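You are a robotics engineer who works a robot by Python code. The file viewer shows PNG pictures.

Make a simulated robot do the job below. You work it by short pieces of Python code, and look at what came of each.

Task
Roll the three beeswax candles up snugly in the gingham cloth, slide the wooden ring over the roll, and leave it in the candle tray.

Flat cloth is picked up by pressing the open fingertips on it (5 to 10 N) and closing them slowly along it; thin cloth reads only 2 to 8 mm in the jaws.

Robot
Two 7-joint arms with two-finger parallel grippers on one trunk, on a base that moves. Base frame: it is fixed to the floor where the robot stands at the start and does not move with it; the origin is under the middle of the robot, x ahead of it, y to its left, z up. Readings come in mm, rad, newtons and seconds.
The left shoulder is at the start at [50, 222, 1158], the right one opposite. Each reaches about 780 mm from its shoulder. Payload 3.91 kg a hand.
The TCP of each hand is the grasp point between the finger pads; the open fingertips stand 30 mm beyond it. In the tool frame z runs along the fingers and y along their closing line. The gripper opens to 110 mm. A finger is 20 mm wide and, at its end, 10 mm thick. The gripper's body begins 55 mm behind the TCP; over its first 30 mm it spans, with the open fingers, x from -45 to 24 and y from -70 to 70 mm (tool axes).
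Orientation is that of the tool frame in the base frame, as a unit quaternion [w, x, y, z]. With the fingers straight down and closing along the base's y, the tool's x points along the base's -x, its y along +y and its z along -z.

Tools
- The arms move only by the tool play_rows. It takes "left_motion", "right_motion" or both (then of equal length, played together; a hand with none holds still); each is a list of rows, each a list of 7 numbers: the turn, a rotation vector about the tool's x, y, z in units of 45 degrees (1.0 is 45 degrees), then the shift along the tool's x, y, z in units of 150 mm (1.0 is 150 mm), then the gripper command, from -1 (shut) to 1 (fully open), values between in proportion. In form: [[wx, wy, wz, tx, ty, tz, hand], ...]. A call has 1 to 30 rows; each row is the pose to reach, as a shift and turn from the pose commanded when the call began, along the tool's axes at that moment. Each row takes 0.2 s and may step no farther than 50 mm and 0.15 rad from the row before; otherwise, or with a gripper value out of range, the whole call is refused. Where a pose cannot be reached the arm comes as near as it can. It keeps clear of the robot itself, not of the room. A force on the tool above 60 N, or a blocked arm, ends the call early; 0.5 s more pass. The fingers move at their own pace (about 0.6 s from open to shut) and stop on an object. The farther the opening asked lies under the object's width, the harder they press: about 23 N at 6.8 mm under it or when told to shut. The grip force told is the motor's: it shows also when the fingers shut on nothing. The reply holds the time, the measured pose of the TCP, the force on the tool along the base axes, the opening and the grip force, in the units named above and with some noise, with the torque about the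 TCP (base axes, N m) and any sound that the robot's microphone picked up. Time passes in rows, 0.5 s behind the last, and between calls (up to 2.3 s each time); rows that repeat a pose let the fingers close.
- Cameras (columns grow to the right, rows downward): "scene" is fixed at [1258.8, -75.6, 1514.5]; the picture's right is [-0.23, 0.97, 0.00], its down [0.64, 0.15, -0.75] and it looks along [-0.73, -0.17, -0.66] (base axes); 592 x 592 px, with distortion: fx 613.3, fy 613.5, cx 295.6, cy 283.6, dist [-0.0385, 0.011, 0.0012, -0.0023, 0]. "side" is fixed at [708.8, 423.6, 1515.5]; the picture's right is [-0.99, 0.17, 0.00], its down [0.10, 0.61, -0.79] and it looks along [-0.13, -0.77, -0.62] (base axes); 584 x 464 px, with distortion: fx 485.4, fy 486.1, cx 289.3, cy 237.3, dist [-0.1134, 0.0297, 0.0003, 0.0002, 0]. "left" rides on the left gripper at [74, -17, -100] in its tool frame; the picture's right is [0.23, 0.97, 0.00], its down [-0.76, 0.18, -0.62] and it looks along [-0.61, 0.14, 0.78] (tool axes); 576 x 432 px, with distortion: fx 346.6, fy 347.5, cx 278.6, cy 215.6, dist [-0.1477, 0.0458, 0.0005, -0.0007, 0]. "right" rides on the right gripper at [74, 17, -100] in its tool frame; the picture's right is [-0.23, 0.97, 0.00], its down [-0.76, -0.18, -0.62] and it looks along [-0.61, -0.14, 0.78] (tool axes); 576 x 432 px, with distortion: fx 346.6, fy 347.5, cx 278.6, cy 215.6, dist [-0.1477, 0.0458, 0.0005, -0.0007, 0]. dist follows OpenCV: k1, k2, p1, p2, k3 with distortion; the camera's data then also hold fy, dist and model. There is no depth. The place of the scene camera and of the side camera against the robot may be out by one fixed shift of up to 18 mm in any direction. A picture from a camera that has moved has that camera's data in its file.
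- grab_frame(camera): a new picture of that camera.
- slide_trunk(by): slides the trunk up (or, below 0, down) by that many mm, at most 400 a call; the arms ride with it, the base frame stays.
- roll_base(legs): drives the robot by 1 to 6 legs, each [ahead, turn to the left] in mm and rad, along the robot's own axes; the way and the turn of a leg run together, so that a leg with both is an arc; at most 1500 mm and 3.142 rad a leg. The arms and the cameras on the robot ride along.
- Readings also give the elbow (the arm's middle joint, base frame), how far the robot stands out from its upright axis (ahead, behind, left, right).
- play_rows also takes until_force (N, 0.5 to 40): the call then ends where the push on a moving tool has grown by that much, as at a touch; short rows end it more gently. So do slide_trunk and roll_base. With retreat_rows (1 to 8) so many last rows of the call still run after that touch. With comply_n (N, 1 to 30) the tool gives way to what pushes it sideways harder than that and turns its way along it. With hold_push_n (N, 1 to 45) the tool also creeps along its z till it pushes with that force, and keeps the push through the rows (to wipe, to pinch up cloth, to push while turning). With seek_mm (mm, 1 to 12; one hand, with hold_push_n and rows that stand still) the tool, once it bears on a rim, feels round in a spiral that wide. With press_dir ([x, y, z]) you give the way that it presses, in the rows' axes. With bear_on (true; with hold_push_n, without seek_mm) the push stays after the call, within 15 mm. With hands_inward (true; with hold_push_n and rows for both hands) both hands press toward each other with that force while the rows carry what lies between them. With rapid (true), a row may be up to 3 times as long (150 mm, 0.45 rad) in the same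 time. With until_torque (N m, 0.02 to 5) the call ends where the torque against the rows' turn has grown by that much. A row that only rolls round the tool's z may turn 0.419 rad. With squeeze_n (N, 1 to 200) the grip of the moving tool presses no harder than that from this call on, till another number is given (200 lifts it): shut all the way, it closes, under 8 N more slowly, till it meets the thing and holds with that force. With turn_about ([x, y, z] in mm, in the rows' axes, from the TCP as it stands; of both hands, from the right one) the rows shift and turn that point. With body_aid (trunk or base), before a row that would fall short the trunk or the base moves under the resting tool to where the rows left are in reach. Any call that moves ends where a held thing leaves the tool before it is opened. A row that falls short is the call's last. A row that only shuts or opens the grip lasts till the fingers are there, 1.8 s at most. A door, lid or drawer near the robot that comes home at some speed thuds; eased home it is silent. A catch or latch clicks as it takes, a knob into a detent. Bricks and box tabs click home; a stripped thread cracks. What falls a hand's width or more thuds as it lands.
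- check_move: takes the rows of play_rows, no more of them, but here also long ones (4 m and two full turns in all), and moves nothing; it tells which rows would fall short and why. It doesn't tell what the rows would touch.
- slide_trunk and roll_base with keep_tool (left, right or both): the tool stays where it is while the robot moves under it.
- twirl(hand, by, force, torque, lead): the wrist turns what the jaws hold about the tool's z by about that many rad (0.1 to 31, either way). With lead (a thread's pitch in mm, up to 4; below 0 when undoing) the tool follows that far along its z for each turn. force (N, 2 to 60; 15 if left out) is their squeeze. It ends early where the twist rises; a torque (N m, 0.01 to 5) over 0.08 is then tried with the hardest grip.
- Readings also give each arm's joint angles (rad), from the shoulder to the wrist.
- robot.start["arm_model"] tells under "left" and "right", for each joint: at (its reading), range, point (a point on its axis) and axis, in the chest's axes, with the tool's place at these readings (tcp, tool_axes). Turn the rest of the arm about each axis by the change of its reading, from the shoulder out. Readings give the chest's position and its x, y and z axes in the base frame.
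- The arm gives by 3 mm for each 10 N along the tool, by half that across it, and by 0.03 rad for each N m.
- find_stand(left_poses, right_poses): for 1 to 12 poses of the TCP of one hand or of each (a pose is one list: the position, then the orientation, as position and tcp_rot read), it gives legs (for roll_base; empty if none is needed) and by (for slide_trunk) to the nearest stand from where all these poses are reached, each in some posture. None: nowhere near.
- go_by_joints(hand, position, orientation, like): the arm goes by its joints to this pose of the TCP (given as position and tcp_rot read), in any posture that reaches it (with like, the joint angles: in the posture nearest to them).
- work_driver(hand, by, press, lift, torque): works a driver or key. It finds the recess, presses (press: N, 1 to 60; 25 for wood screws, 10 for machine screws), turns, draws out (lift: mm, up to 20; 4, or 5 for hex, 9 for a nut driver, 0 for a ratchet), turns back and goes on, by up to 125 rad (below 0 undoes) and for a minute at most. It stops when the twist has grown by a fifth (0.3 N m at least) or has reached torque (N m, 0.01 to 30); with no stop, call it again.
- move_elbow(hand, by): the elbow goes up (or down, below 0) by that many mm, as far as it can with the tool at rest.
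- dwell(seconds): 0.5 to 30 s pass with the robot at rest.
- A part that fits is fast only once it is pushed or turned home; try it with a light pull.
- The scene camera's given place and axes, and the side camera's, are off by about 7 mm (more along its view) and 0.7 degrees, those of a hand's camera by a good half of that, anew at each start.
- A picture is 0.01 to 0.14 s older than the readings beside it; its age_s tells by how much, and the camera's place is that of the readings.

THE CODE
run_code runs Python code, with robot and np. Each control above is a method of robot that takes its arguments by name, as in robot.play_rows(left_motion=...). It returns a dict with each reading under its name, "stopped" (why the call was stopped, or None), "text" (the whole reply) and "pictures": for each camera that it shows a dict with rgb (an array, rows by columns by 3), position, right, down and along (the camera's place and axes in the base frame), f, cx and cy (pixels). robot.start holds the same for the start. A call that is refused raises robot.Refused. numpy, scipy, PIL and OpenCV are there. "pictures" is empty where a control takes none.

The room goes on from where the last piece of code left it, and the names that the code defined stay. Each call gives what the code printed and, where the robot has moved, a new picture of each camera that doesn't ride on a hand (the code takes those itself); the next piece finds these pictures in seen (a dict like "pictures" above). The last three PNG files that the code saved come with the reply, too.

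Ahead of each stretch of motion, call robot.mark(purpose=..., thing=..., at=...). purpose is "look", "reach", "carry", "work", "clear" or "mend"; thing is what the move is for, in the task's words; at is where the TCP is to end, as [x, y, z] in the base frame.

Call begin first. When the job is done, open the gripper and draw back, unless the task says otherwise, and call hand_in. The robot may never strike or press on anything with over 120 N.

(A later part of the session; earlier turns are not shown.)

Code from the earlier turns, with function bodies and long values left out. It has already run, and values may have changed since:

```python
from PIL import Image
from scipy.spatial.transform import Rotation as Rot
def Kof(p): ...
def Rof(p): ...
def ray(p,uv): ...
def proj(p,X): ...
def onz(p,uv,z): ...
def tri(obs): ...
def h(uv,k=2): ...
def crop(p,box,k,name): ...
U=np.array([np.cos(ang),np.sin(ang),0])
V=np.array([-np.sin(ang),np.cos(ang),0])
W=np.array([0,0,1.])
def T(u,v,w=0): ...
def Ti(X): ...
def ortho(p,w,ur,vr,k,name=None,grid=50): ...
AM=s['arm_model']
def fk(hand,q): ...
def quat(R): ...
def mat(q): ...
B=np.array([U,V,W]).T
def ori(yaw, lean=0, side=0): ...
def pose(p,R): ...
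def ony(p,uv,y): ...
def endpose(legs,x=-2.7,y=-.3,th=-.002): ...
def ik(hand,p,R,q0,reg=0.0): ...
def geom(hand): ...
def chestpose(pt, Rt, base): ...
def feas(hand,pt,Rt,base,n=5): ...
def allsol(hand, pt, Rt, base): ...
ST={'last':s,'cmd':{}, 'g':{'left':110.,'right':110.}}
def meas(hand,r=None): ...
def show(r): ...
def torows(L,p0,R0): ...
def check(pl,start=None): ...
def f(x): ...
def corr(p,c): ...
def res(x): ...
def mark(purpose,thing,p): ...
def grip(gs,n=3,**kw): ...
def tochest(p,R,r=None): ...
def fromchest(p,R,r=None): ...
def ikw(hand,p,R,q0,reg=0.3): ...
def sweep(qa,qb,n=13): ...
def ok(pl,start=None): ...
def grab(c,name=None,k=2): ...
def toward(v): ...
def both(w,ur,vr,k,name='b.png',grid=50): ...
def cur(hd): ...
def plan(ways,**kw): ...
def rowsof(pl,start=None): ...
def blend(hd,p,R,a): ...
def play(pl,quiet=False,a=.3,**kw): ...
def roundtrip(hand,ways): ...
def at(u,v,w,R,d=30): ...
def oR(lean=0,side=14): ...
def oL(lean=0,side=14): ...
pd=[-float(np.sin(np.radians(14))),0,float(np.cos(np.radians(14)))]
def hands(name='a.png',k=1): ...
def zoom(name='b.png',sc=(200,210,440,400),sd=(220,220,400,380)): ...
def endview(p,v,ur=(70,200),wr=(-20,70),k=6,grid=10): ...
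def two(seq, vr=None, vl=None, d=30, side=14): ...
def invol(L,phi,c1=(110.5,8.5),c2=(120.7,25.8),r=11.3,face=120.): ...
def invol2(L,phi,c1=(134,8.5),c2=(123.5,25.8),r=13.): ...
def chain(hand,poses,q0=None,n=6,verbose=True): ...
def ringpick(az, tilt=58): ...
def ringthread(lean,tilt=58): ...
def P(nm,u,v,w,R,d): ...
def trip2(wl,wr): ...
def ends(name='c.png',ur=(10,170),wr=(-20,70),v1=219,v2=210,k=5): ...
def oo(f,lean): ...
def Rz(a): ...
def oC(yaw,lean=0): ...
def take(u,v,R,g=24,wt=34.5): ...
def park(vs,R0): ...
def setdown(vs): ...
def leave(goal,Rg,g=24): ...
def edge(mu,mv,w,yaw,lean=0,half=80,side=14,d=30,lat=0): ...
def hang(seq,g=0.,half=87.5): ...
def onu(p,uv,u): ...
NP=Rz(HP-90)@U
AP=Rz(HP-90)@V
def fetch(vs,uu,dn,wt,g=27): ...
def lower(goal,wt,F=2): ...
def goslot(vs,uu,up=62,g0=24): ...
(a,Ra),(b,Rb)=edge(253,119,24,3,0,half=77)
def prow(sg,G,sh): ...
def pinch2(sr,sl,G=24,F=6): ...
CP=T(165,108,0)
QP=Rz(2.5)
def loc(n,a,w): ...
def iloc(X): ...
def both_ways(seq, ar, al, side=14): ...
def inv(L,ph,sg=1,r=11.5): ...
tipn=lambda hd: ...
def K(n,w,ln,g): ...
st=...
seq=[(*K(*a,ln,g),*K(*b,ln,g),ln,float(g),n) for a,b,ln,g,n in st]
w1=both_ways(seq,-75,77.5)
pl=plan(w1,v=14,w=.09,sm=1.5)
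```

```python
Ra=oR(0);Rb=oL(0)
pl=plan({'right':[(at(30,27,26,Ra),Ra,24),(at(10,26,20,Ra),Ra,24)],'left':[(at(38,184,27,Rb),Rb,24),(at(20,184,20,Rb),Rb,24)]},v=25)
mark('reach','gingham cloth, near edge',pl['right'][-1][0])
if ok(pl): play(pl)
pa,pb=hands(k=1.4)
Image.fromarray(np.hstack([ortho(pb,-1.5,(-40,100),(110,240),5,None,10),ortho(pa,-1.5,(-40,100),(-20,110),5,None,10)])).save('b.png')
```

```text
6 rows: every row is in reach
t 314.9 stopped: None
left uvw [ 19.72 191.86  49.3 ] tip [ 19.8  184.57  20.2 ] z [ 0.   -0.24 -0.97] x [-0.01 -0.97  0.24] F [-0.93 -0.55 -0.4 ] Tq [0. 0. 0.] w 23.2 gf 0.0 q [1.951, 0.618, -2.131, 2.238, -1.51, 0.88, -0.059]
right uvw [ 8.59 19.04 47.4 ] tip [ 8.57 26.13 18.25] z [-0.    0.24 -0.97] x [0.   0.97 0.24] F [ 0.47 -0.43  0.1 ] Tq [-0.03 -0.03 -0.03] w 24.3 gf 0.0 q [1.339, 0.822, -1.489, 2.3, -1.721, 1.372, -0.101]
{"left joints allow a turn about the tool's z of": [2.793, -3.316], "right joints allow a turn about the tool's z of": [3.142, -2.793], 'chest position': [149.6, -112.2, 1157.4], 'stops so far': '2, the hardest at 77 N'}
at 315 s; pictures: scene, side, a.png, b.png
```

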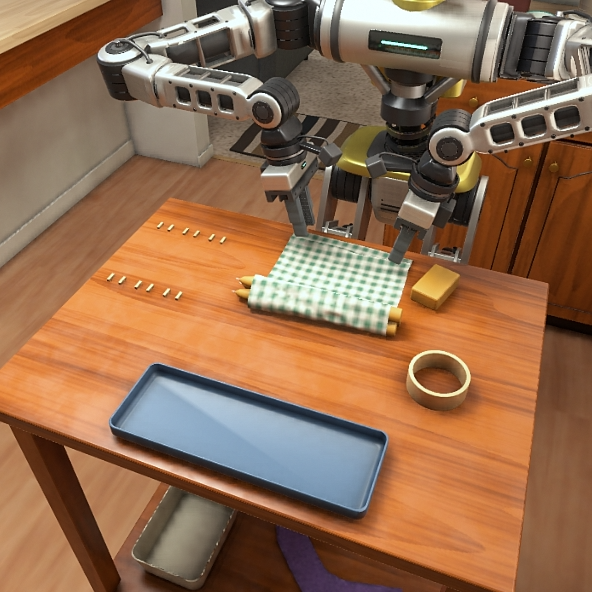

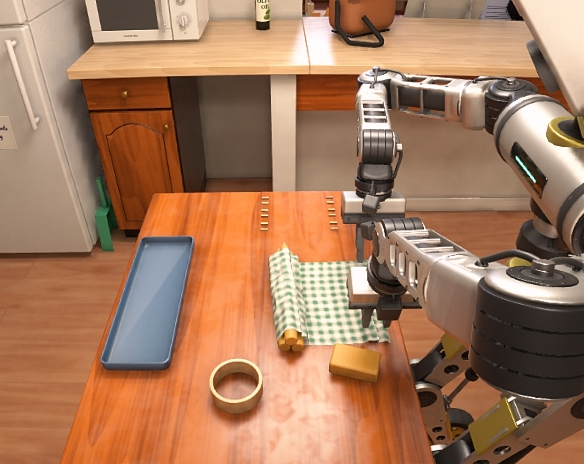

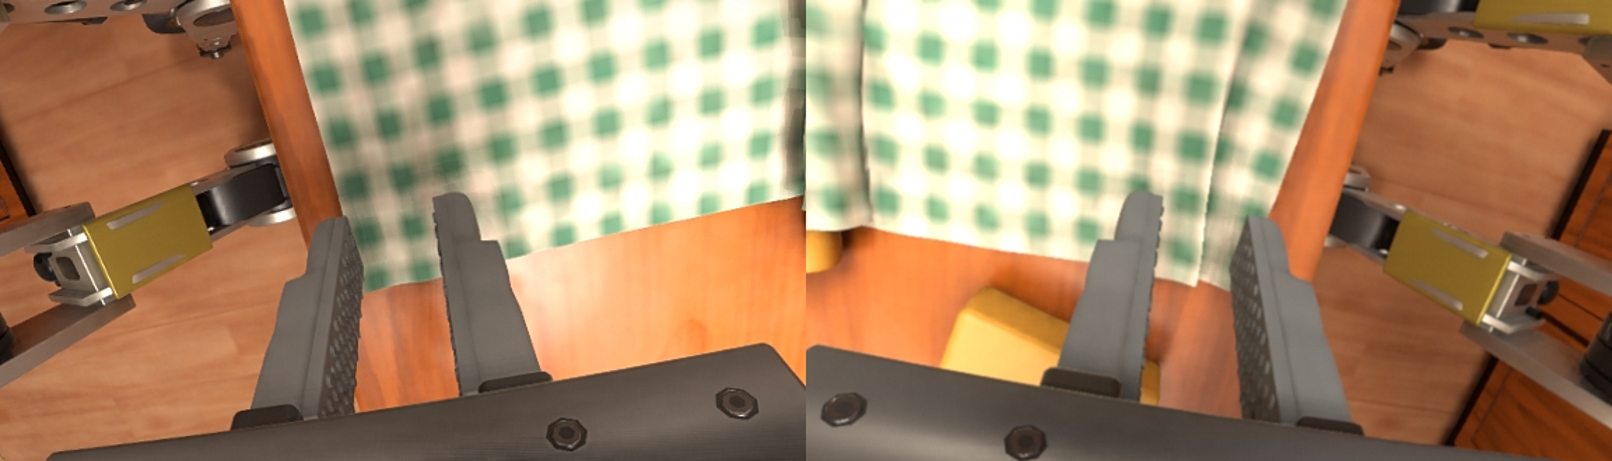

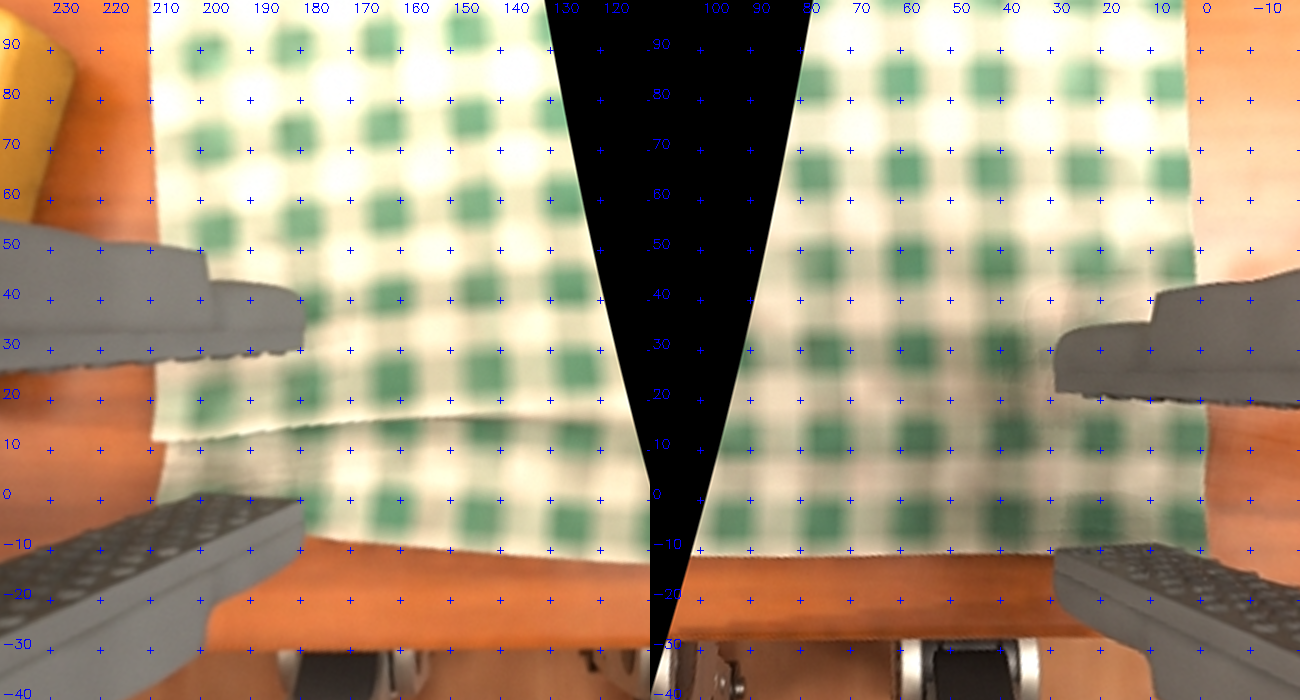

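```python
pl=plan({'right':[(at(10.5,26,3.5,Ra),Ra,27,3)],'left':[(at(15.5,184,3.5,Rb),Rb,27,3)]},sm=1)
if ok(pl):
    play(pl,quiet=True);pinch2(1,-1,G=27)
pa,pb=hands(k=1.4);print(tipn('right'),tipn('left'))
```

```text
4 rows: every row is in reach
t 319.4 stopped: None
left uvw [ 27.85 192.31  29.4 ] tip [ 27.82 185.21   0.25] z [-0.   -0.24 -0.97] x [ 0.   -0.97  0.24] F [-1.38  0.39  4.7 ] Tq [0.   0.   0.02] w 2.6 gf 10.1 q [1.894, 0.597, -2.15, 2.189, -1.55, 0.862, -0.068]
right uvw [23.11 20.07 28.7 ] tip [23.18 27.3  -0.42] z [ 0.    0.24 -0.97] x [-0.    0.97  0.24] F [-1.28 -0.91  8.8 ] Tq [-0.07  0.07  0.03] w 1.6 gf 12.5 q [1.299, 0.808, -1.508, 2.231, -1.763, 1.337, -0.161]
{"left joints allow a turn about the tool's z of": [2.793, -3.142], "right joints allow a turn about the tool's z of": [3.142, -2.793], 'chest position': [149.4, -111.5, 1157.9], 'stops so far': '2, the hardest at 77 N'}
[-145.2   -74.44   -0.42] [-133.68   83.12    0.25]
at 319 s; pictures: scene, side, a.png
```

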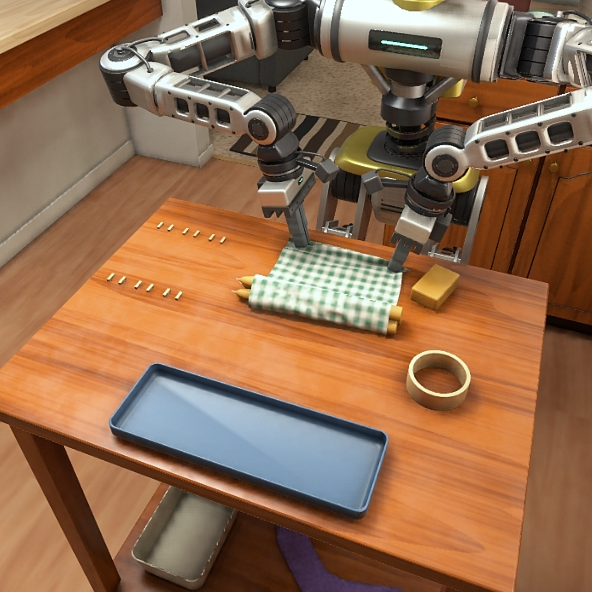

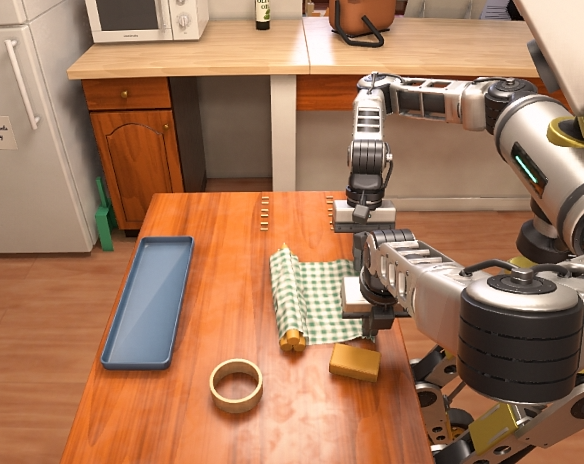

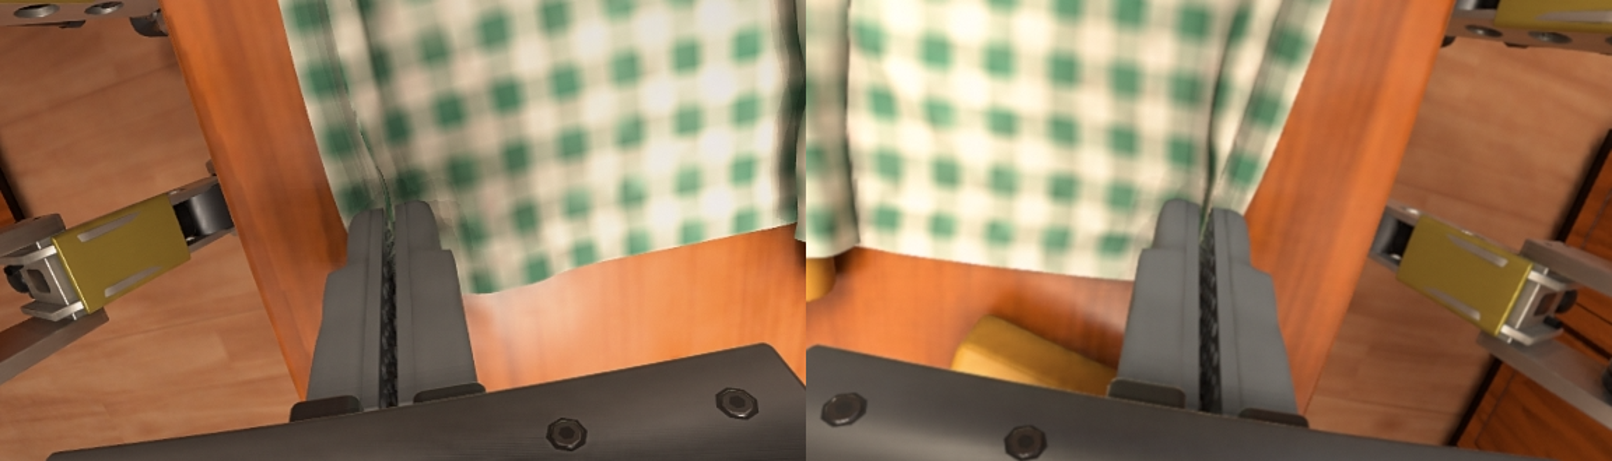

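```python
ends('c.png',ur=(100,230),wr=(-15,75),v1=223,v2=213,k=5)
seq=[]
for ph,ln,sl in [(10,0,4),(32,0,6),(58,2,7),(88,5,7),(118,8,7),(145,12,6),(168,15,5)]:
    a=inv(135-sl,ph,-1,13.);b=inv(123.5-sl,ph,-1,13.);seq.append((a[0],a[1],b[0],b[1],ln,0.));print(ph,np.round(seq[-1],1))
w1=both_ways(seq,-75,82)
mark('work','gingham cloth, wrap the long end over the candles',w1['right'][-1][0])
pl=plan(w1,v=17,w=.09)
if ok(pl): play(pl)
pa,pb=hands(k=1.4);ends('c.png',ur=(100,230),wr=(-15,75),v1=223,v2=213,k=5);zoom('b.png',sc=(220,220,440,380),sd=(230,260,350,380))
```

```text
10 [-139.2   18.1 -127.9   16.1    0.     0. ]
32 [-120.3   62.  -110.6   55.9    0.     0. ]
58 [-82.1  99.  -76.   89.2   2.    0. ]
88 [-27.  116.  -26.6 104.5   5.    0. ]
118 [ 25.8 104.   20.4  93.8   8.    0. ]
145 [54.9 80.6 45.5 74.  12.   0. ]
168 [67.6 54.  56.4 51.6 15.   0. ]
21 rows: every row is in reach
t 324.1 stopped: None
left uvw [225.43 198.47  78.2 ] tip [218.28 190.8   50.09] z [-0.24 -0.26 -0.94] x [ 0.1  -0.97  0.24] F [-0.38 -0.16  0.  ] Tq [0.   0.   0.02] w 2.6 gf 10.1 q [1.696, 0.302, -1.897, 1.016, -0.953, 1.433, -0.885]
right uvw [244.78  28.73  80.5 ] tip [236.91  35.7   52.4 ] z [-0.26  0.23 -0.94] x [0.03 0.97 0.23] F [-0.77  0.39  0.2 ] Tq [-0.02 -0.03 -0.01] w 1.6 gf 12.7 q [1.478, 0.227, -1.4, 0.812, -1.393, 1.71, -0.969]
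{"left joints allow a turn about the tool's z of": [2.094, -4.189], "right joints allow a turn about the tool's z of": [4.014, -1.92], 'chest position': [149.2, -112.1, 1156.0], 'stops so far': '2, the hardest at 77 N'}
at 324 s; pictures: scene, side, a.png, c.png, b.png
```

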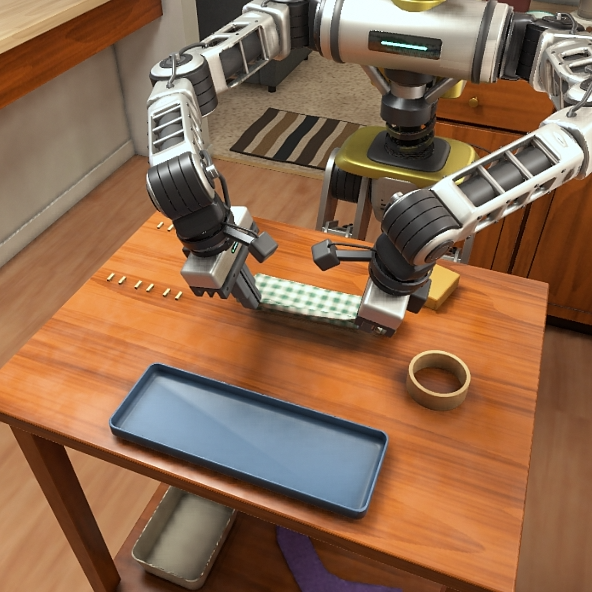

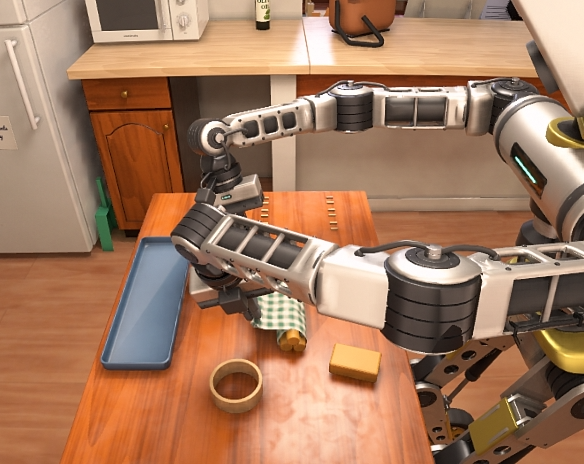

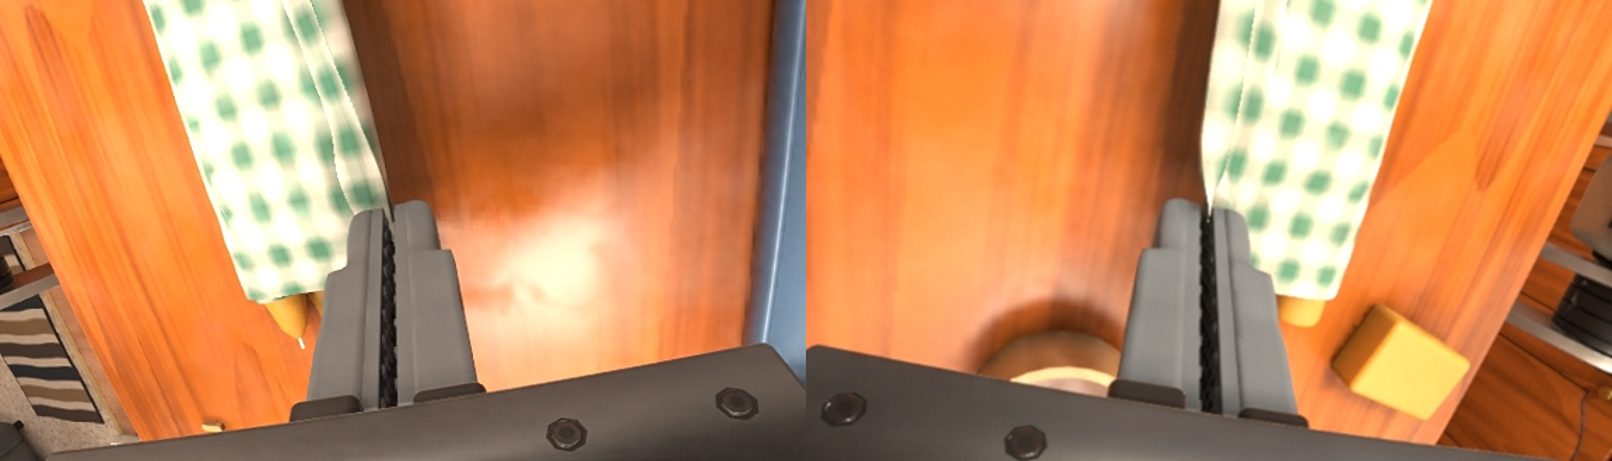

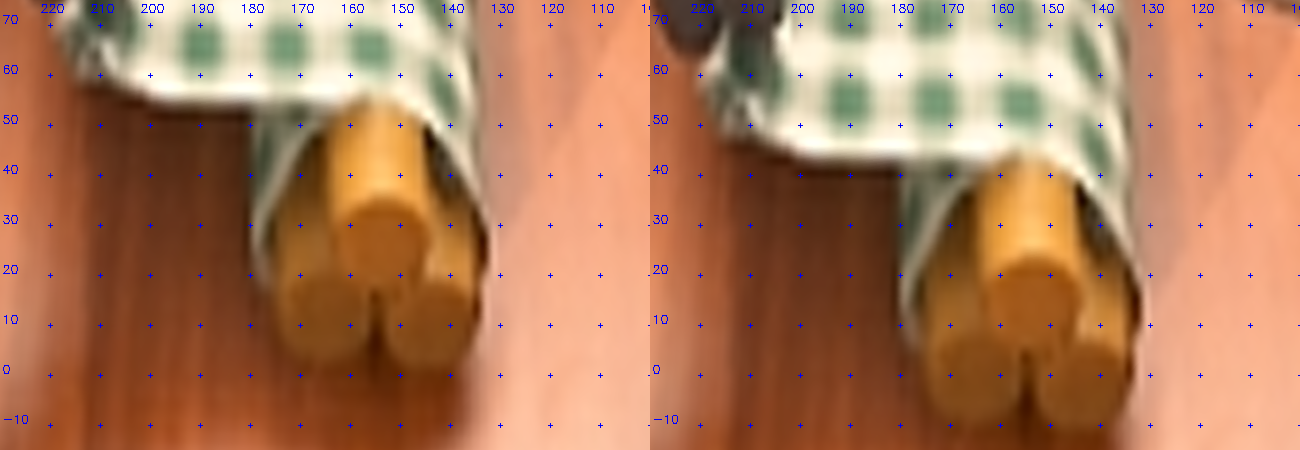

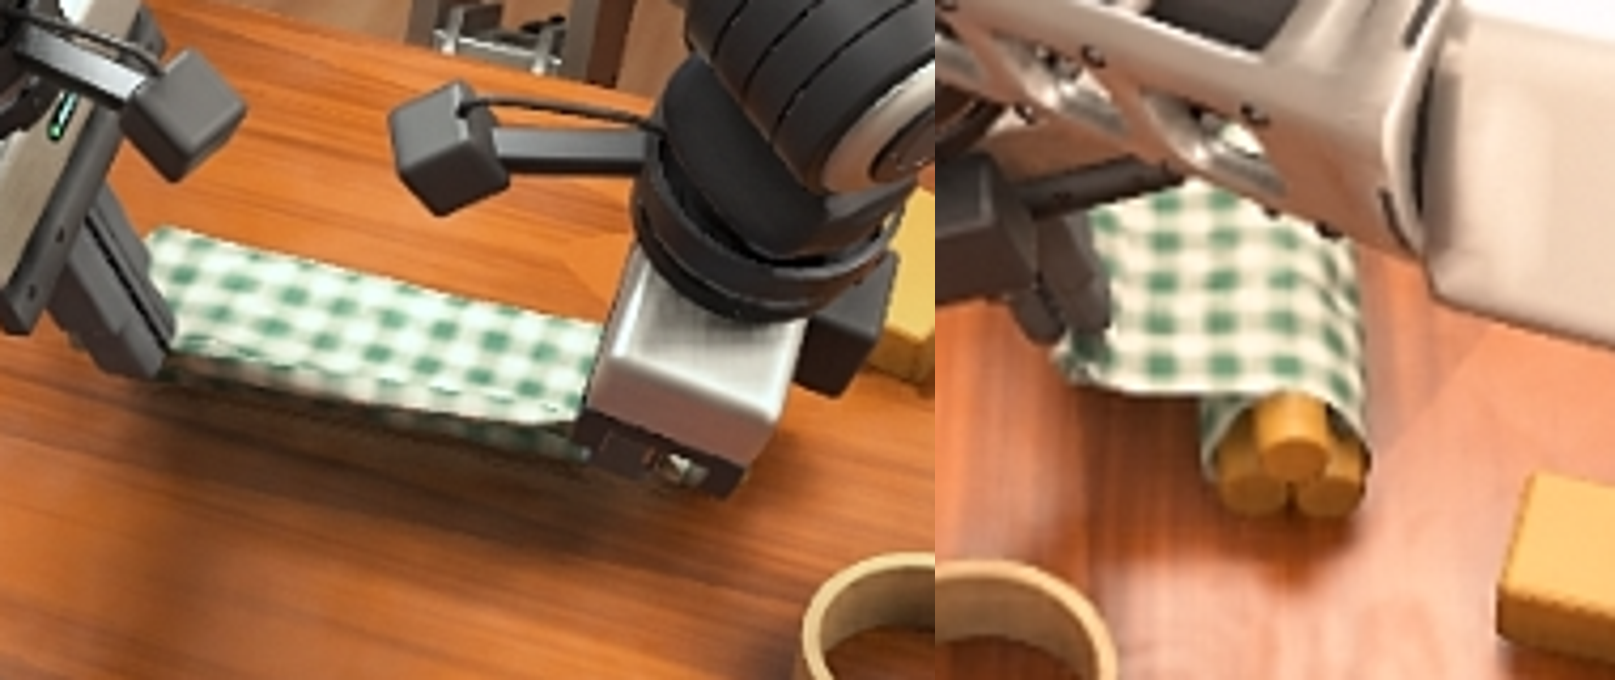

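```python
def tp(u,v,w,R,d=25.5): return T(u,v,w)-d*R[:,2]
for ln in (-15,-20,-25,-30):
  for sd in (0,8):
    R=ori(90,ln,-sd);q=chain('right',[('a',tp(163,108,26,ori(92.5)),ori(92.5)),('b',tp(300,100,90,ori(90,-50)),ori(90,-50)),('t',tp(394,84,37,R),R)],verbose=False)
    pp,RR,_=fk('right',q);print(ln,sd,np.round(q,2),round(np.linalg.norm(fromchest(pp,RR)[0]-tp(394,84,37,R)),1))
for uT,wT,ln in ((250,100,-70),(280,100,-70),(300,110,-80),(280,130,-80)):
    R=ori(90,ln);print(uT,wT,ln)
    chain('right',[('a',tp(163,108,26,ori(92.5)),ori(92.5)),('l',tp(200,108,90,ori(90,-20)),ori(90,-20)),('b',tp(uT,108,wT,R),R)])
print(AM['right']['range'])
```

```text
-15 0 [ 1.51 -0.25 -1.48  0.14 -1.79  1.2  -1.17] 19.0
-15 8 [ 1.5  -0.2  -1.39  0.14 -1.73  1.17 -1.26] 14.7
-20 0 [ 1.5  -0.25 -1.44  0.14 -1.87  1.16 -1.15] 9.8
-20 8 [ 1.5  -0.21 -1.43  0.14 -1.72  1.12 -1.26] 5.3
-25 0 [ 1.49 -0.26 -1.47  0.14 -1.88  1.11 -1.12] 0.7
-25 8 [ 1.47 -0.07 -1.45  0.44 -1.82  1.09 -1.07] 0.0
-30 0 [ 1.48 -0.06 -1.55  0.57 -1.98  1.09 -0.85] 0.0
-30 8 [ 1.46  0.05 -1.51  0.69 -1.9   1.02 -0.9 ] 0.0
250 100 -70
right a [ 1.48  0.22 -1.55  1.43 -1.65  1.56 -0.41] err 0.0 margin 0.35 elbow [  41. -154.  247.]
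right l [ 1.61  0.27 -1.56  1.61 -1.87  1.51 -0.23] err 0.0 margin 0.46 elbow [  40. -167.  285.]
right b [ 1.66  0.23 -1.99  1.86 -2.84  1.48  0.4 ] err 0.0 margin 0.03 elbow [  42. -157.  289.]
280 100 -70
right a [ 1.48  0.22 -1.55  1.43 -1.65  1.56 -0.41] err 0.0 margin 0.35 elbow [  41. -154.  247.]
right l [ 1.61  0.27 -1.56  1.61 -1.87  1.51 -0.23] err 0.0 margin 0.46 elbow [  40. -167.  285.]
right b [ 1.64  0.23 -1.98  1.75 -2.84  1.39  0.36] err 0.0 margin 0.02 elbow [  42. -156.  285.]
300 110 -80
right a [ 1.48  0.22 -1.55  1.43 -1.65  1.56 -0.41] err 0.0 margin 0.35 elbow [  41. -154.  247.]
right l [ 1.61  0.27 -1.56  1.61 -1.87  1.51 -0.23] err 0.0 margin 0.46 elbow [  40. -167.  285.]
right b [ 1.84  0.04 -2.32  1.68 -2.84  1.35  0.73] err 0.0 margin 0.02 elbow [  39. -103.  339.]
280 130 -80
right a [ 1.48  0.22 -1.55  1.43 -1.65  1.56 -0.41] err 0.0 margin 0.35 elbow [  41. -154.  247.]
right l [ 1.61  0.27 -1.56  1.61 -1.87  1.51 -0.23] err 0.0 margin 0.46 elbow [  40. -167.  285.]
right b [ 1.86  0.09 -2.24  1.78 -2.84  1.43  0.66] err 0.0 margin 0.02 elbow [  37. -119.  344.]
[[-1.15192, 2.96706], [-0.40143, 2.56563], [-2.56563, 2.56563], [0.03491, 2.51327], [-2.86234, 2.86234], [-2.00713, 2.00713], [-3.00197, 3.00197]]
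at 324 s; pictures: none, as the robot has not moved
```

```python
lo,hi=np.array(AM['right']['range']).T
def endq(hand,poses,q0=None):
    q=chain(hand,poses,q0=q0,verbose=False);pp,RR,_=fk(hand,q);X=fromchest(pp,RR)
    l,h=np.array(AM[hand]['range']).T
    return q,np.linalg.norm(X[0]-poses[-1][1]),min((q-l).min(),(h-q).min()),Ti(fromchest(fk(hand,q)[2][3],np.eye(3))[0]).round()
for hdg in (90,110):
  for uT,vT,wT in ((250,90,100),(280,60,100),(280,60,140)):
    for ln in (-60,-75):
        R=oC(hdg,ln)
        q,e,m,el=endq('right',[('a',tp(163,108,26,ori(92.5)),ori(92.5)),('l',tp(200,108,90,ori(90,-20)),ori(90,-20)),('b',tp(uT,vT,wT,R),R)])
        print(hdg,uT,vT,wT,ln,np.round(q,2),round(e,1),round(m,2),el)
```

```text
90 250 90 100 -60 [ 1.59  0.35 -1.8   1.88 -2.69  1.43  0.18] 0.0 0.17 [  34. -190.  272.]
90 250 90 100 -75 [ 1.82  0.16 -2.24  1.9  -2.84  1.47  0.66] 0.0 0.03 [  38. -138.  333.]
90 280 60 100 -60 [ 1.6   0.43 -1.82  1.83 -2.69  1.31  0.12] 0.0 0.17 [  27. -213.  275.]
90 280 60 100 -75 [ 1.91  0.17 -2.37  1.86 -2.84  1.32  0.75] 0.0 0.03 [  32. -144.  356.]
90 280 60 140 -60 [ 1.63  0.45 -1.72  1.85 -2.61  1.35  0.03] 0.0 0.25 [  24. -218.  286.]
90 280 60 140 -75 [ 1.87  0.31 -2.17  1.9  -2.84  1.35  0.52] 0.0 0.03 [  27. -183.  346.]
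110 250 90 100 -60 [ 1.51  0.57 -1.72  1.96 -2.74  1.05 -0.13] 0.0 0.12 [   8. -251.  253.]
110 250 90 100 -75 [ 2.14  0.02 -2.55  1.98 -2.84  1.08  0.94] 12.1 0.02 [   8. -102.  418.]
110 280 60 100 -60 [ 1.47  0.64 -1.67  1.88 -2.7   0.94 -0.25] 0.0 0.16 [  -3. -269.  245.]
110 280 60 100 -75 [ 0.25 -0.38  0.02  1.9  -2.84  0.94 -2.19] 6.6 0.02 [-165.    3.    9.]
110 280 60 140 -60 [ 1.55  0.65 -1.62  1.91 -2.58  0.98 -0.32] 0.0 0.28 [  -3. -271.  265.]
110 280 60 140 -75 [ 0.71  0.47 -0.72  1.95 -2.84  0.98 -0.99] 7.0 0.02 [ -63. -231.   77.]
at 324 s; pictures: none, as the robot has not moved
```

```python
def K2(n,w,ln,g): a=np.radians(ln);return n+g/2*np.cos(a),w-g/2*np.sin(a)
st=[((68,33.5),(56.5,34),13,0,1.5),((63,14),(52,17),6,0,1.5),((60,6.5),(48,7),0,0,1.5),((60,6),(48,6),0,11,2),((80,5),(68,5),0,12,2.5),((104,6),(92,6),0,13,2.5),((110,22),(98,22),-2,20,1.5)]
seq=[(*K2(*a,ln,g),*K2(*b,ln,g),ln,float(g),n) for a,b,ln,g,n in st]
w1=both_ways(seq,-75,82)
pl=plan(w1,v=14,w=.09,sm=1.5)
if ok(pl): play(pl)
pa,pb=hands(k=1.4);ends('c.png',ur=(110,270),wr=(-15,75),v1=223,v2=213,k=4);zoom('b.png',sc=(220,220,440,380),sd=(210,260,330,380))
```

```text
15 rows: every row is in reach
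t 327.8 stopped: None
left uvw [270.03 201.21  50.5 ] tip [271.27 193.93  21.42] z [ 0.04 -0.24 -0.97] x [ 0.03 -0.97  0.24] F [-0.5   0.63  0.7 ] Tq [ 0.   -0.02 -0.02] w 20.1 gf 0.0 q [1.686, 0.319, -1.948, 1.077, -1.134, 1.143, -0.888]
right uvw [286.58  31.35  51.4 ] tip [287.22  38.73  22.33] z [ 0.02  0.25 -0.97] x [-0.05  0.97  0.24] F [-0.62  0.11 -0.1 ] Tq [-0.04  0.   -0.02] w 20.5 gf 0.0 q [1.433, 0.274, -1.417, 0.908, -1.555, 1.417, -1.012]
{"left joints allow a turn about the tool's z of": [2.094, -4.014], "right joints allow a turn about the tool's z of": [4.014, -1.92], 'chest position': [149.4, -111.8, 1158.2], 'stops so far': '2, the hardest at 77 N'}
at 328 s; pictures: scene, side, a.png, c.png, b.png
```

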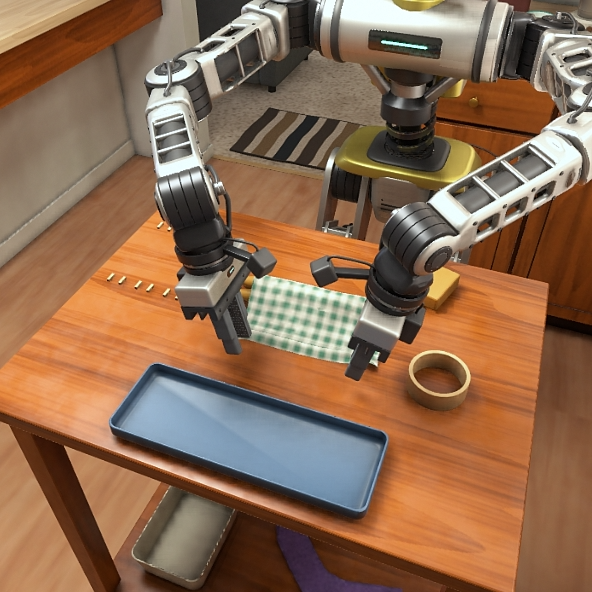

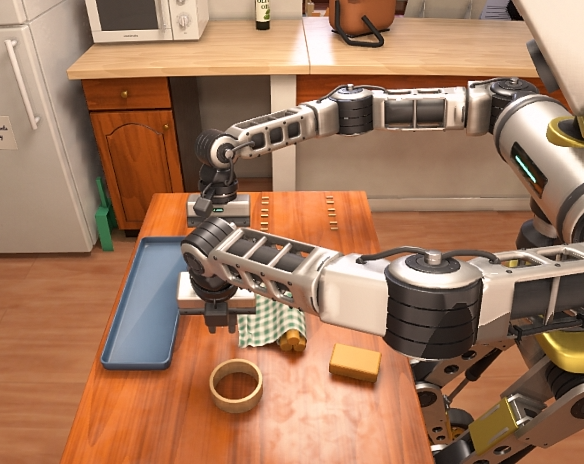

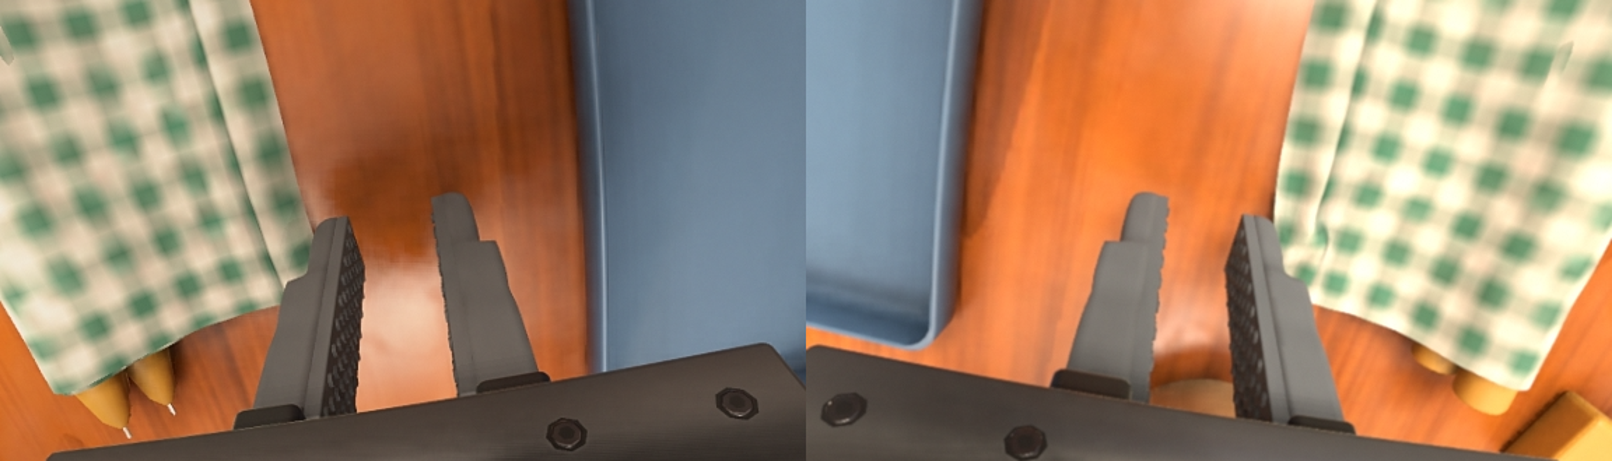

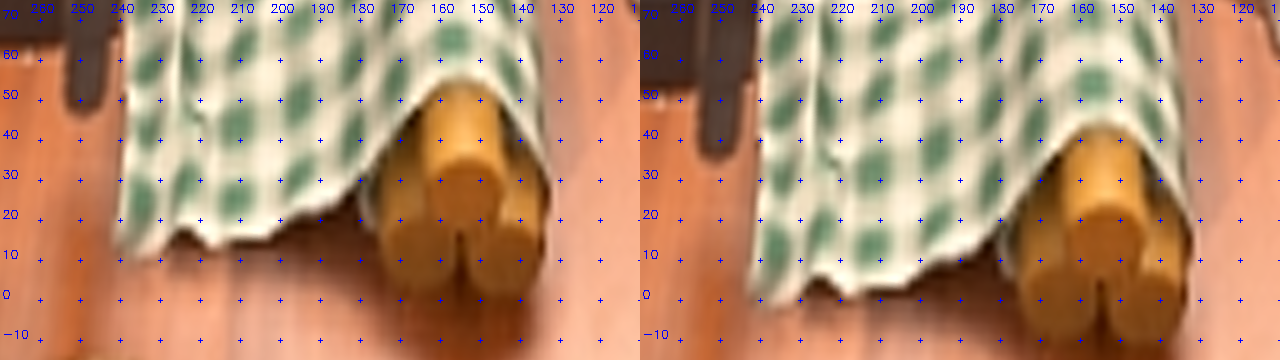

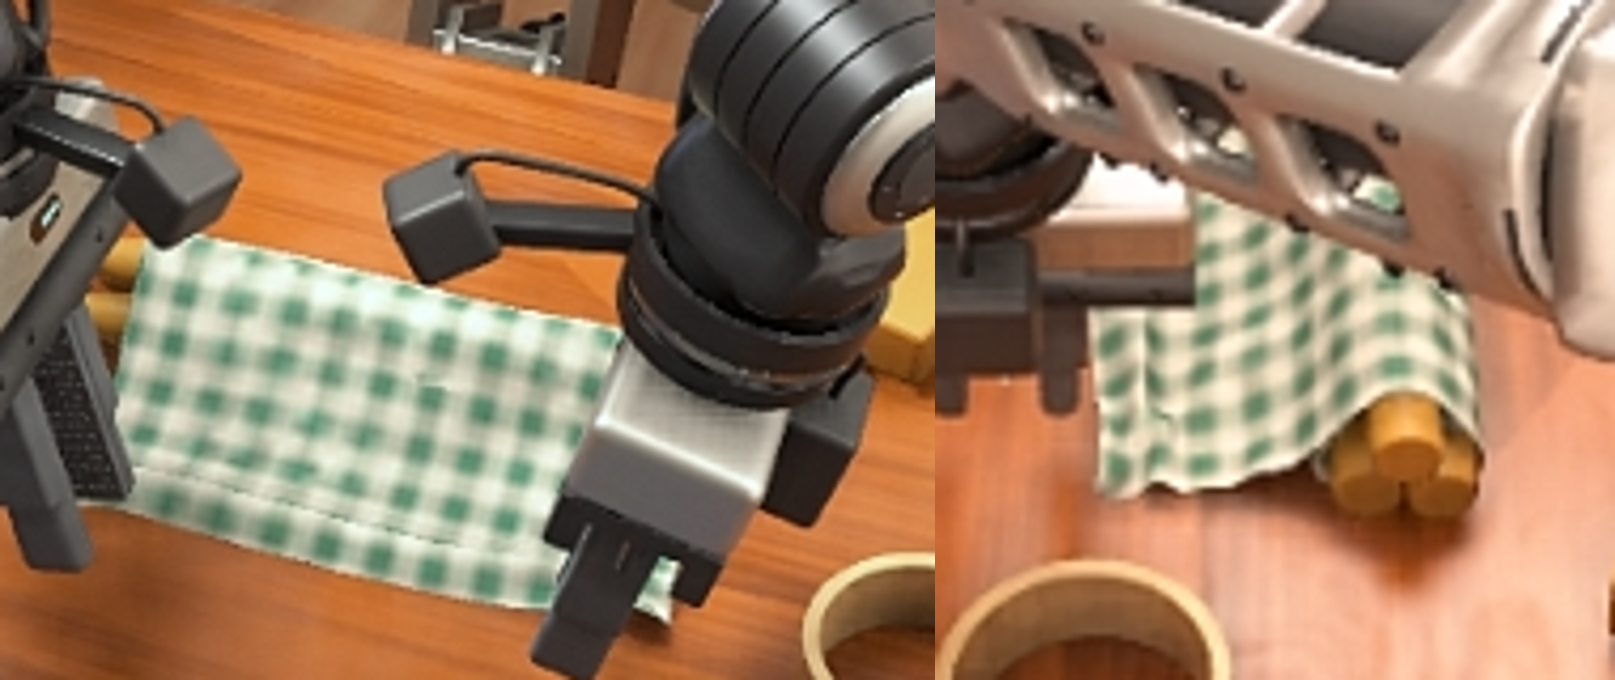

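```python
RC=T(241.5,296,14.5)
def rp(c,R,d=20): return c-d*R[:,2]
def rthread(hdg,lean,bu=0,bw=0):
    # bu: bottom of ring leads; bw: front of ring leads
    return Rz(hdg-90)@Rz(-bw)@B@Rot.from_euler('x',-bu,degrees=True).as_matrix()@B.T@ringthread(lean)
for az in (150,180,210):
  R0=ringpick(az)
  q0,e,m,el=endq('left',[('up',at(240,260,90,ori(-45,-20,10)),ori(-45,-20,10)),('pre',rp(RC,R0,70),R0),('pick',rp(RC,R0),R0)])
  print('pick',az,np.round(q0,2),round(e,1),round(m,2),el)
  if az==180: q180=q0
for hdg in (90,75,105):
 for (uT,vT,wT) in ((250,90,130),):
  for ln in (-15,0,20,40):
    ax=Rz(hdg-90)@V;c=T(uT,vT,wT)+12*(Rz(hdg-90)@U)-15*W
    Ra_=rthread(hdg,ln,20,14);Rb_=rthread(hdg,ln)
    Rm_=Rot.from_matrix([ringpick(180),Ra_]).mean().as_matrix()
    P=[('m',rp(T(245,290,100),Rm_),Rm_),('s',rp(c+150*ax,Ra_),Ra_)]
    q1,e1,m1,el=endq('left',P,q180);q2,e2,m2,el2=endq('left',P+[('e',rp(c+30*ax,Rb_),Rb_)],q180)
    print(hdg,ln,np.round(q1,2),round(e1,1),round(m1,2),np.round(q2,2),round(e2,1),round(m2,2),el2)
```

```text
pick 150 [ 1.22  1.06 -1.65  1.9  -2.72  0.43  1.01] 0.0 0.14 [-98. 587. 217.]
pick 180 [ 1.92  0.49 -2.55  1.99 -2.84  1.02  2.25] 3.7 0.02 [  5. 468. 350.]
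pick 210 [ 1.64  0.41 -2.17  1.81 -2.57  1.53  2.23] 0.0 0.29 [ 28. 442. 283.]
90 -15 [ 1.59  0.69 -1.74  1.14 -0.56  1.11  1.44] 0.0 0.83 [ 1.91  0.37 -2.08  1.36 -0.88  0.72  2.19] 0.0 0.49 [ 19. 429. 360.]
90 0 [ 1.58  0.48 -1.74  0.77 -0.53  1.48  1.5 ] 0.0 0.53 [ 1.8   0.28 -1.95  1.06 -0.75  1.07  2.12] 0.0 0.62 [ 33. 403. 332.]
90 20 [ 1.55  0.13 -2.24  0.14 -0.08  1.94  1.5 ] 16.1 0.07 [ 1.69 -0.06 -2.26  0.32 -0.24  1.61  1.96] 0.0 0.28 [ 44. 304. 296.]
90 40 [ 1.58  0.15 -2.32  0.26  0.    1.99  1.68] 46.1 0.02 [ 1.59 -0.1  -2.22  0.14 -0.17  1.83  2.12] 28.3 0.1 [ 43. 291. 267.]
75 -15 [ 1.52  0.17 -1.71  0.14 -0.52  1.72  1.05] 4.4 0.1 [ 1.8   0.32 -1.95  1.13 -0.78  0.96  1.79] 0.0 0.62 [ 31. 414. 331.]
75 0 [ 1.56  0.13 -1.96  0.14 -0.37  1.8   1.19] 26.1 0.1 [ 1.79  0.1  -2.13  0.72 -0.46  1.3   1.7 ] 0.0 0.44 [ 41. 350. 330.]
75 20 [ 1.59  0.08 -2.33  0.14 -0.09  1.93  1.33] 57.5 0.08 [ 1.62 -0.15 -2.04  0.14 -0.51  1.76  1.76] 19.4 0.1 [ 40. 277. 280.]
75 40 [ 1.62  0.07 -2.48  0.24  0.    1.99  1.49] 85.8 0.02 [ 1.6  -0.14 -2.26  0.14 -0.23  1.89  1.94] 51.4 0.1 [ 41. 280. 271.]
105 -15 [ 1.66  0.93 -1.81  1.63 -0.76  0.71  1.82] 0.0 0.75 [ 2.04  0.35 -2.22  1.54 -1.1   0.55  2.71] 0.0 0.29 [  8. 424. 393.]
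105 0 [ 1.64  0.81 -1.79  1.38 -0.61  1.02  1.83] 0.0 0.78 [ 1.9   0.35 -2.05  1.31 -0.84  0.84  2.5 ] 0.0 0.5 [ 22. 424. 357.]
105 20 [ 1.59  0.58 -1.77  0.96 -0.48  1.47  1.87] 0.0 0.54 [ 1.74  0.25 -1.93  0.91 -0.61  1.24  2.39] 0.0 0.62 [ 38. 393. 316.]
105 40 [ 1.54  0.2  -2.21  0.28  0.    1.99  1.82] 4.1 0.02 [ 1.57 -0.08 -2.24  0.14 -0.09  1.77  2.28] 3.3 0.1 [ 44. 299. 263.]
at 328 s; pictures: none, as the robot has not moved
```

```python
RS_=rthread(92.5,0,20,14)
for az in (120,135,150,165):
  R0=ringpick(az)
  q0,e,m,el=endq('left',[('up',at(240,260,90,ori(-60,-15,20)),ori(-60,-15,20)),('pre',rp(RC,R0,70),R0),('pick',rp(RC,R0),R0)])
  print('pick',az,np.round(q0,2),round(e,1),round(m,2),el,'turn',np.degrees(Rot.from_matrix(RS_@R0.T).magnitude()).round())
R0=ringpick(150);RT=oC(92.5);RL60=oC(92.5,-62)
Tpos=T(235,90,130);c=Tpos+12*NP-16*W
Rm_=Rot.from_matrix([R0,RS_]).mean().as_matrix();Rb_=rthread(92.5,10);Rb0=rthread(92.5,3)
wl=[(at(235,290,75,ori(-60,-20,25)),ori(-60,-20,25),60),(rp(RC,R0,65),R0,100),(rp(RC,R0),R0,100),(rp(RC+50*W,R0),R0,70),(rp(T(245,300,110),Rm_),Rm_,70),(rp(c+160*AP,RS_),RS_,70),(rp(c+110*AP,Rb0),Rb0,70),(rp(c+29*AP,Rb_),Rb_,70)]
wr=[(tp(200,80,70,RT),RT,34),(tp(163,96,50,RT),RT,34),(tp(163,96,26,RT),RT,34),(tp(170,96,80,oC(92.5,-10)),oC(92.5,-10),0)]+[(Tpos-25.5*RL60[:,2],RL60,0)]*4
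trip2(wl,wr)
chain('left',[(str(i),x[0],x[1]) for i,x in enumerate(wl)]);chain('right',[(str(i),x[0],x[1]) for i,x in enumerate(wr[:5])]);
```

```text
pick 120 [ 1.3   1.02 -1.68  1.56 -0.71  0.48 -1.21] 0.0 0.88 [-85. 580. 225.] turn 157.0
pick 135 [ 1.57  1.02 -2.08  1.76 -1.37  0.06 -0.31] 0.0 0.48 [-80. 582. 265.] turn 148.0
pick 150 [ 1.17  1.06 -1.58  1.9  -2.68  0.44  0.95] 0.0 0.18 [-101.  587.  210.] turn 141.0
pick 165 [ 0.43  0.75 -0.66  1.98 -2.83  0.93  0.65] 0.0 0.03 [-143.  531.   75.] turn 134.0
trip: left hand would fall short: row 7, 8 (row 7: joint 7 at its end (1 is at the shoulder); short by 8.0 mm and 0.855 rad; another posture of the arm reaches the last pose; with body_aid the robot looks for a place from which the rows are in reach)
left 0 [ 1.85  0.89 -2.    1.68 -1.27  0.81 -0.46] err 0.0 margin 0.57 elbow [-55. 557. 322.]
left 1 [ 1.28  1.2  -1.68  2.06 -2.68  0.44  0.99] err 0.0 margin 0.18 elbow [-131.  608.  236.]
left 2 [ 1.14  1.06 -1.54  1.9  -2.66  0.44  0.92] err 0.0 margin 0.18 elbow [-103.  587.  206.]
left 3 [ 1.25  1.1  -1.52  1.97 -2.46  0.52  0.79] err 0.0 margin 0.24 elbow [-106.  594.  226.]
left 4 [ 1.49  0.87 -1.39  1.55 -1.43  1.2   1.08] err 0.0 margin 0.56 elbow [-45. 552. 260.]
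left 5 [ 1.4   0.63 -1.33  1.02 -0.87  1.47  1.71] err 0.0 margin 0.54 elbow [ -3. 497. 235.]
left 6 [ 1.57  0.56 -1.51  1.24 -1.13  1.3   2.26] err 0.0 margin 0.59 elbow [ 11. 478. 275.]
left 7 [ 1.57  0.29 -1.51  0.99 -1.08  1.36  2.32] err 0.0 margin 0.65 elbow [ 39. 403. 276.]
right 0 [ 1.55  0.25 -1.5   1.31 -1.6   1.63 -0.56] err 0.0 margin 0.38 elbow [  41. -161.  270.]
right 1 [ 1.52  0.26 -1.52  1.47 -1.63  1.6  -0.41] err 0.0 margin 0.39 elbow [  40. -165.  259.]
right 2 [ 1.48  0.26 -1.55  1.46 -1.66  1.56 -0.42] err 0.0 margin 0.42 elbow [  39. -165.  247.]
right 3 [ 1.58  0.31 -1.52  1.61 -1.73  1.57 -0.31] err 0.0 margin 0.44 elbow [  38. -178.  277.]
right 4 [ 1.61  0.39 -1.75  1.98 -2.7   1.47  0.14] err 0.0 margin 0.16 elbow [  30. -203.  280.]
at 328 s; pictures: scene, side
```

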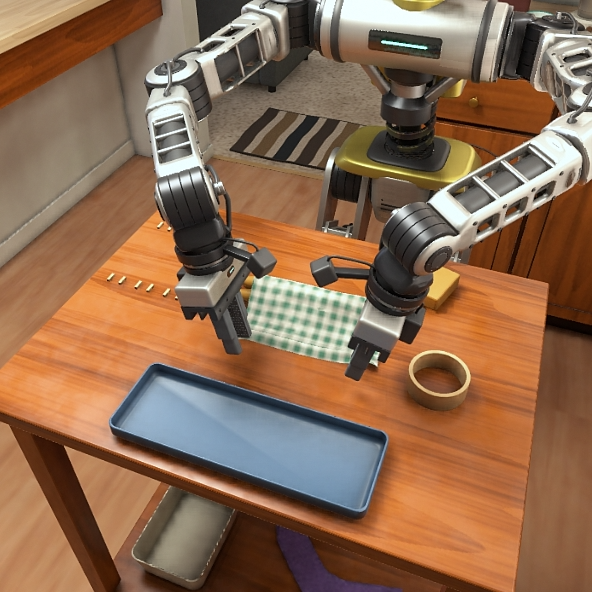

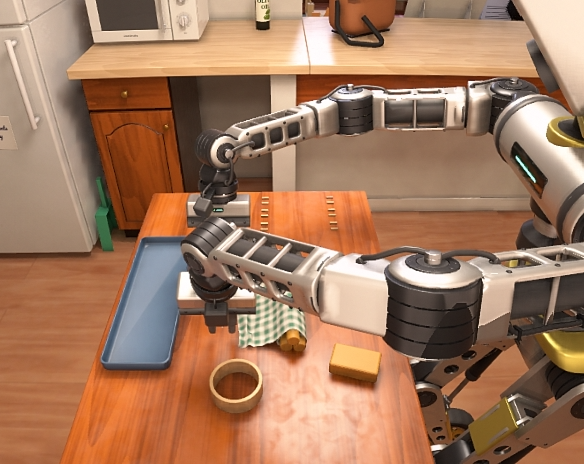

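```python
R0=ringpick(108)
Rm1=ori(-35,0,28);Rm2=ori(30,0,22)
wl=[(at(250,300,70,ori(-80,0,30)),ori(-80,0,30),60),(rp(RC,R0,65),R0,100),(rp(RC,R0),R0,100),(rp(RC+45*W,R0),R0,70),(rp(T(243,300,100),Rm1),Rm1,70),(rp(T(243,290,115),Rm2),Rm2,70),(rp(c+160*AP,RS_),RS_,70),(rp(c+110*AP,Rb0),Rb0,70),(rp(c+29*AP,Rb_),Rb_,70)]
wr=[(tp(200,80,70,RT),RT,34),(tp(163,96,50,RT),RT,34),(tp(163,96,26,RT),RT,34),(tp(170,96,80,oC(92.5,-10)),oC(92.5,-10),0)]+[(Tpos-25.5*RL60[:,2],RL60,0)]*5
trip2(wl,wr)
chain('left',[(str(i),x[0],x[1]) for i,x in enumerate(wl)]);
Rt=oC(90,-29)
roundtrip('right',wr[:5]+[(tp(340,86,100,oC(90,-45)),oC(90,-45),0),(tp(385,80,70,Rt),Rt,0),(tp(396,78,37,Rt),Rt,0)])
```

```text
trip: left hand would fall short: row 8, 9 (row 8: joint 7 at its end (1 is at the shoulder); short by 8.0 mm and 0.855 rad; another posture of the arm reaches the last pose; with body_aid the robot looks for a place from which the rows are in reach)
left 0 [ 1.68  0.71 -1.83  1.19 -0.93  1.23 -1.06] err 0.0 margin 0.64 elbow [-15. 518. 296.]
left 1 [ 1.31  1.04 -1.61  1.4  -0.59  0.84 -1.45] err 0.0 margin 0.76 elbow [-90. 585. 231.]
left 2 [ 1.28  0.94 -1.62  1.36 -0.6   0.76 -1.45] err 0.0 margin 0.94 elbow [-68. 566. 218.]
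left 3 [ 1.38  0.98 -1.64  1.43 -0.63  0.79 -1.33] err 0.0 margin 0.93 elbow [-72. 574. 239.]
left 4 [ 1.84  0.7  -2.    1.25 -0.83  1.2  -0.25] err 0.0 margin 0.57 elbow [-18. 515. 329.]
left 5 [ 2.    0.58 -2.23  1.26 -0.72  1.16  0.9 ] err 0.0 margin 0.34 elbow [-13. 488. 371.]
left 6 [ 1.78  0.58 -2.14  1.02 -0.22  1.3   1.42] err 0.0 margin 0.36 elbow [  4. 486. 316.]
left 7 [ 2.    0.42 -2.31  1.24 -0.41  1.    1.94] err 0.0 margin 0.25 elbow [  6. 446. 379.]
left 8 [ 1.89  0.2  -2.2   0.99 -0.39  1.14  2.07] err 0.0 margin 0.29 elbow [ 32. 380. 354.]
trip: every row is in reach
at 328 s; pictures: scene, side
```

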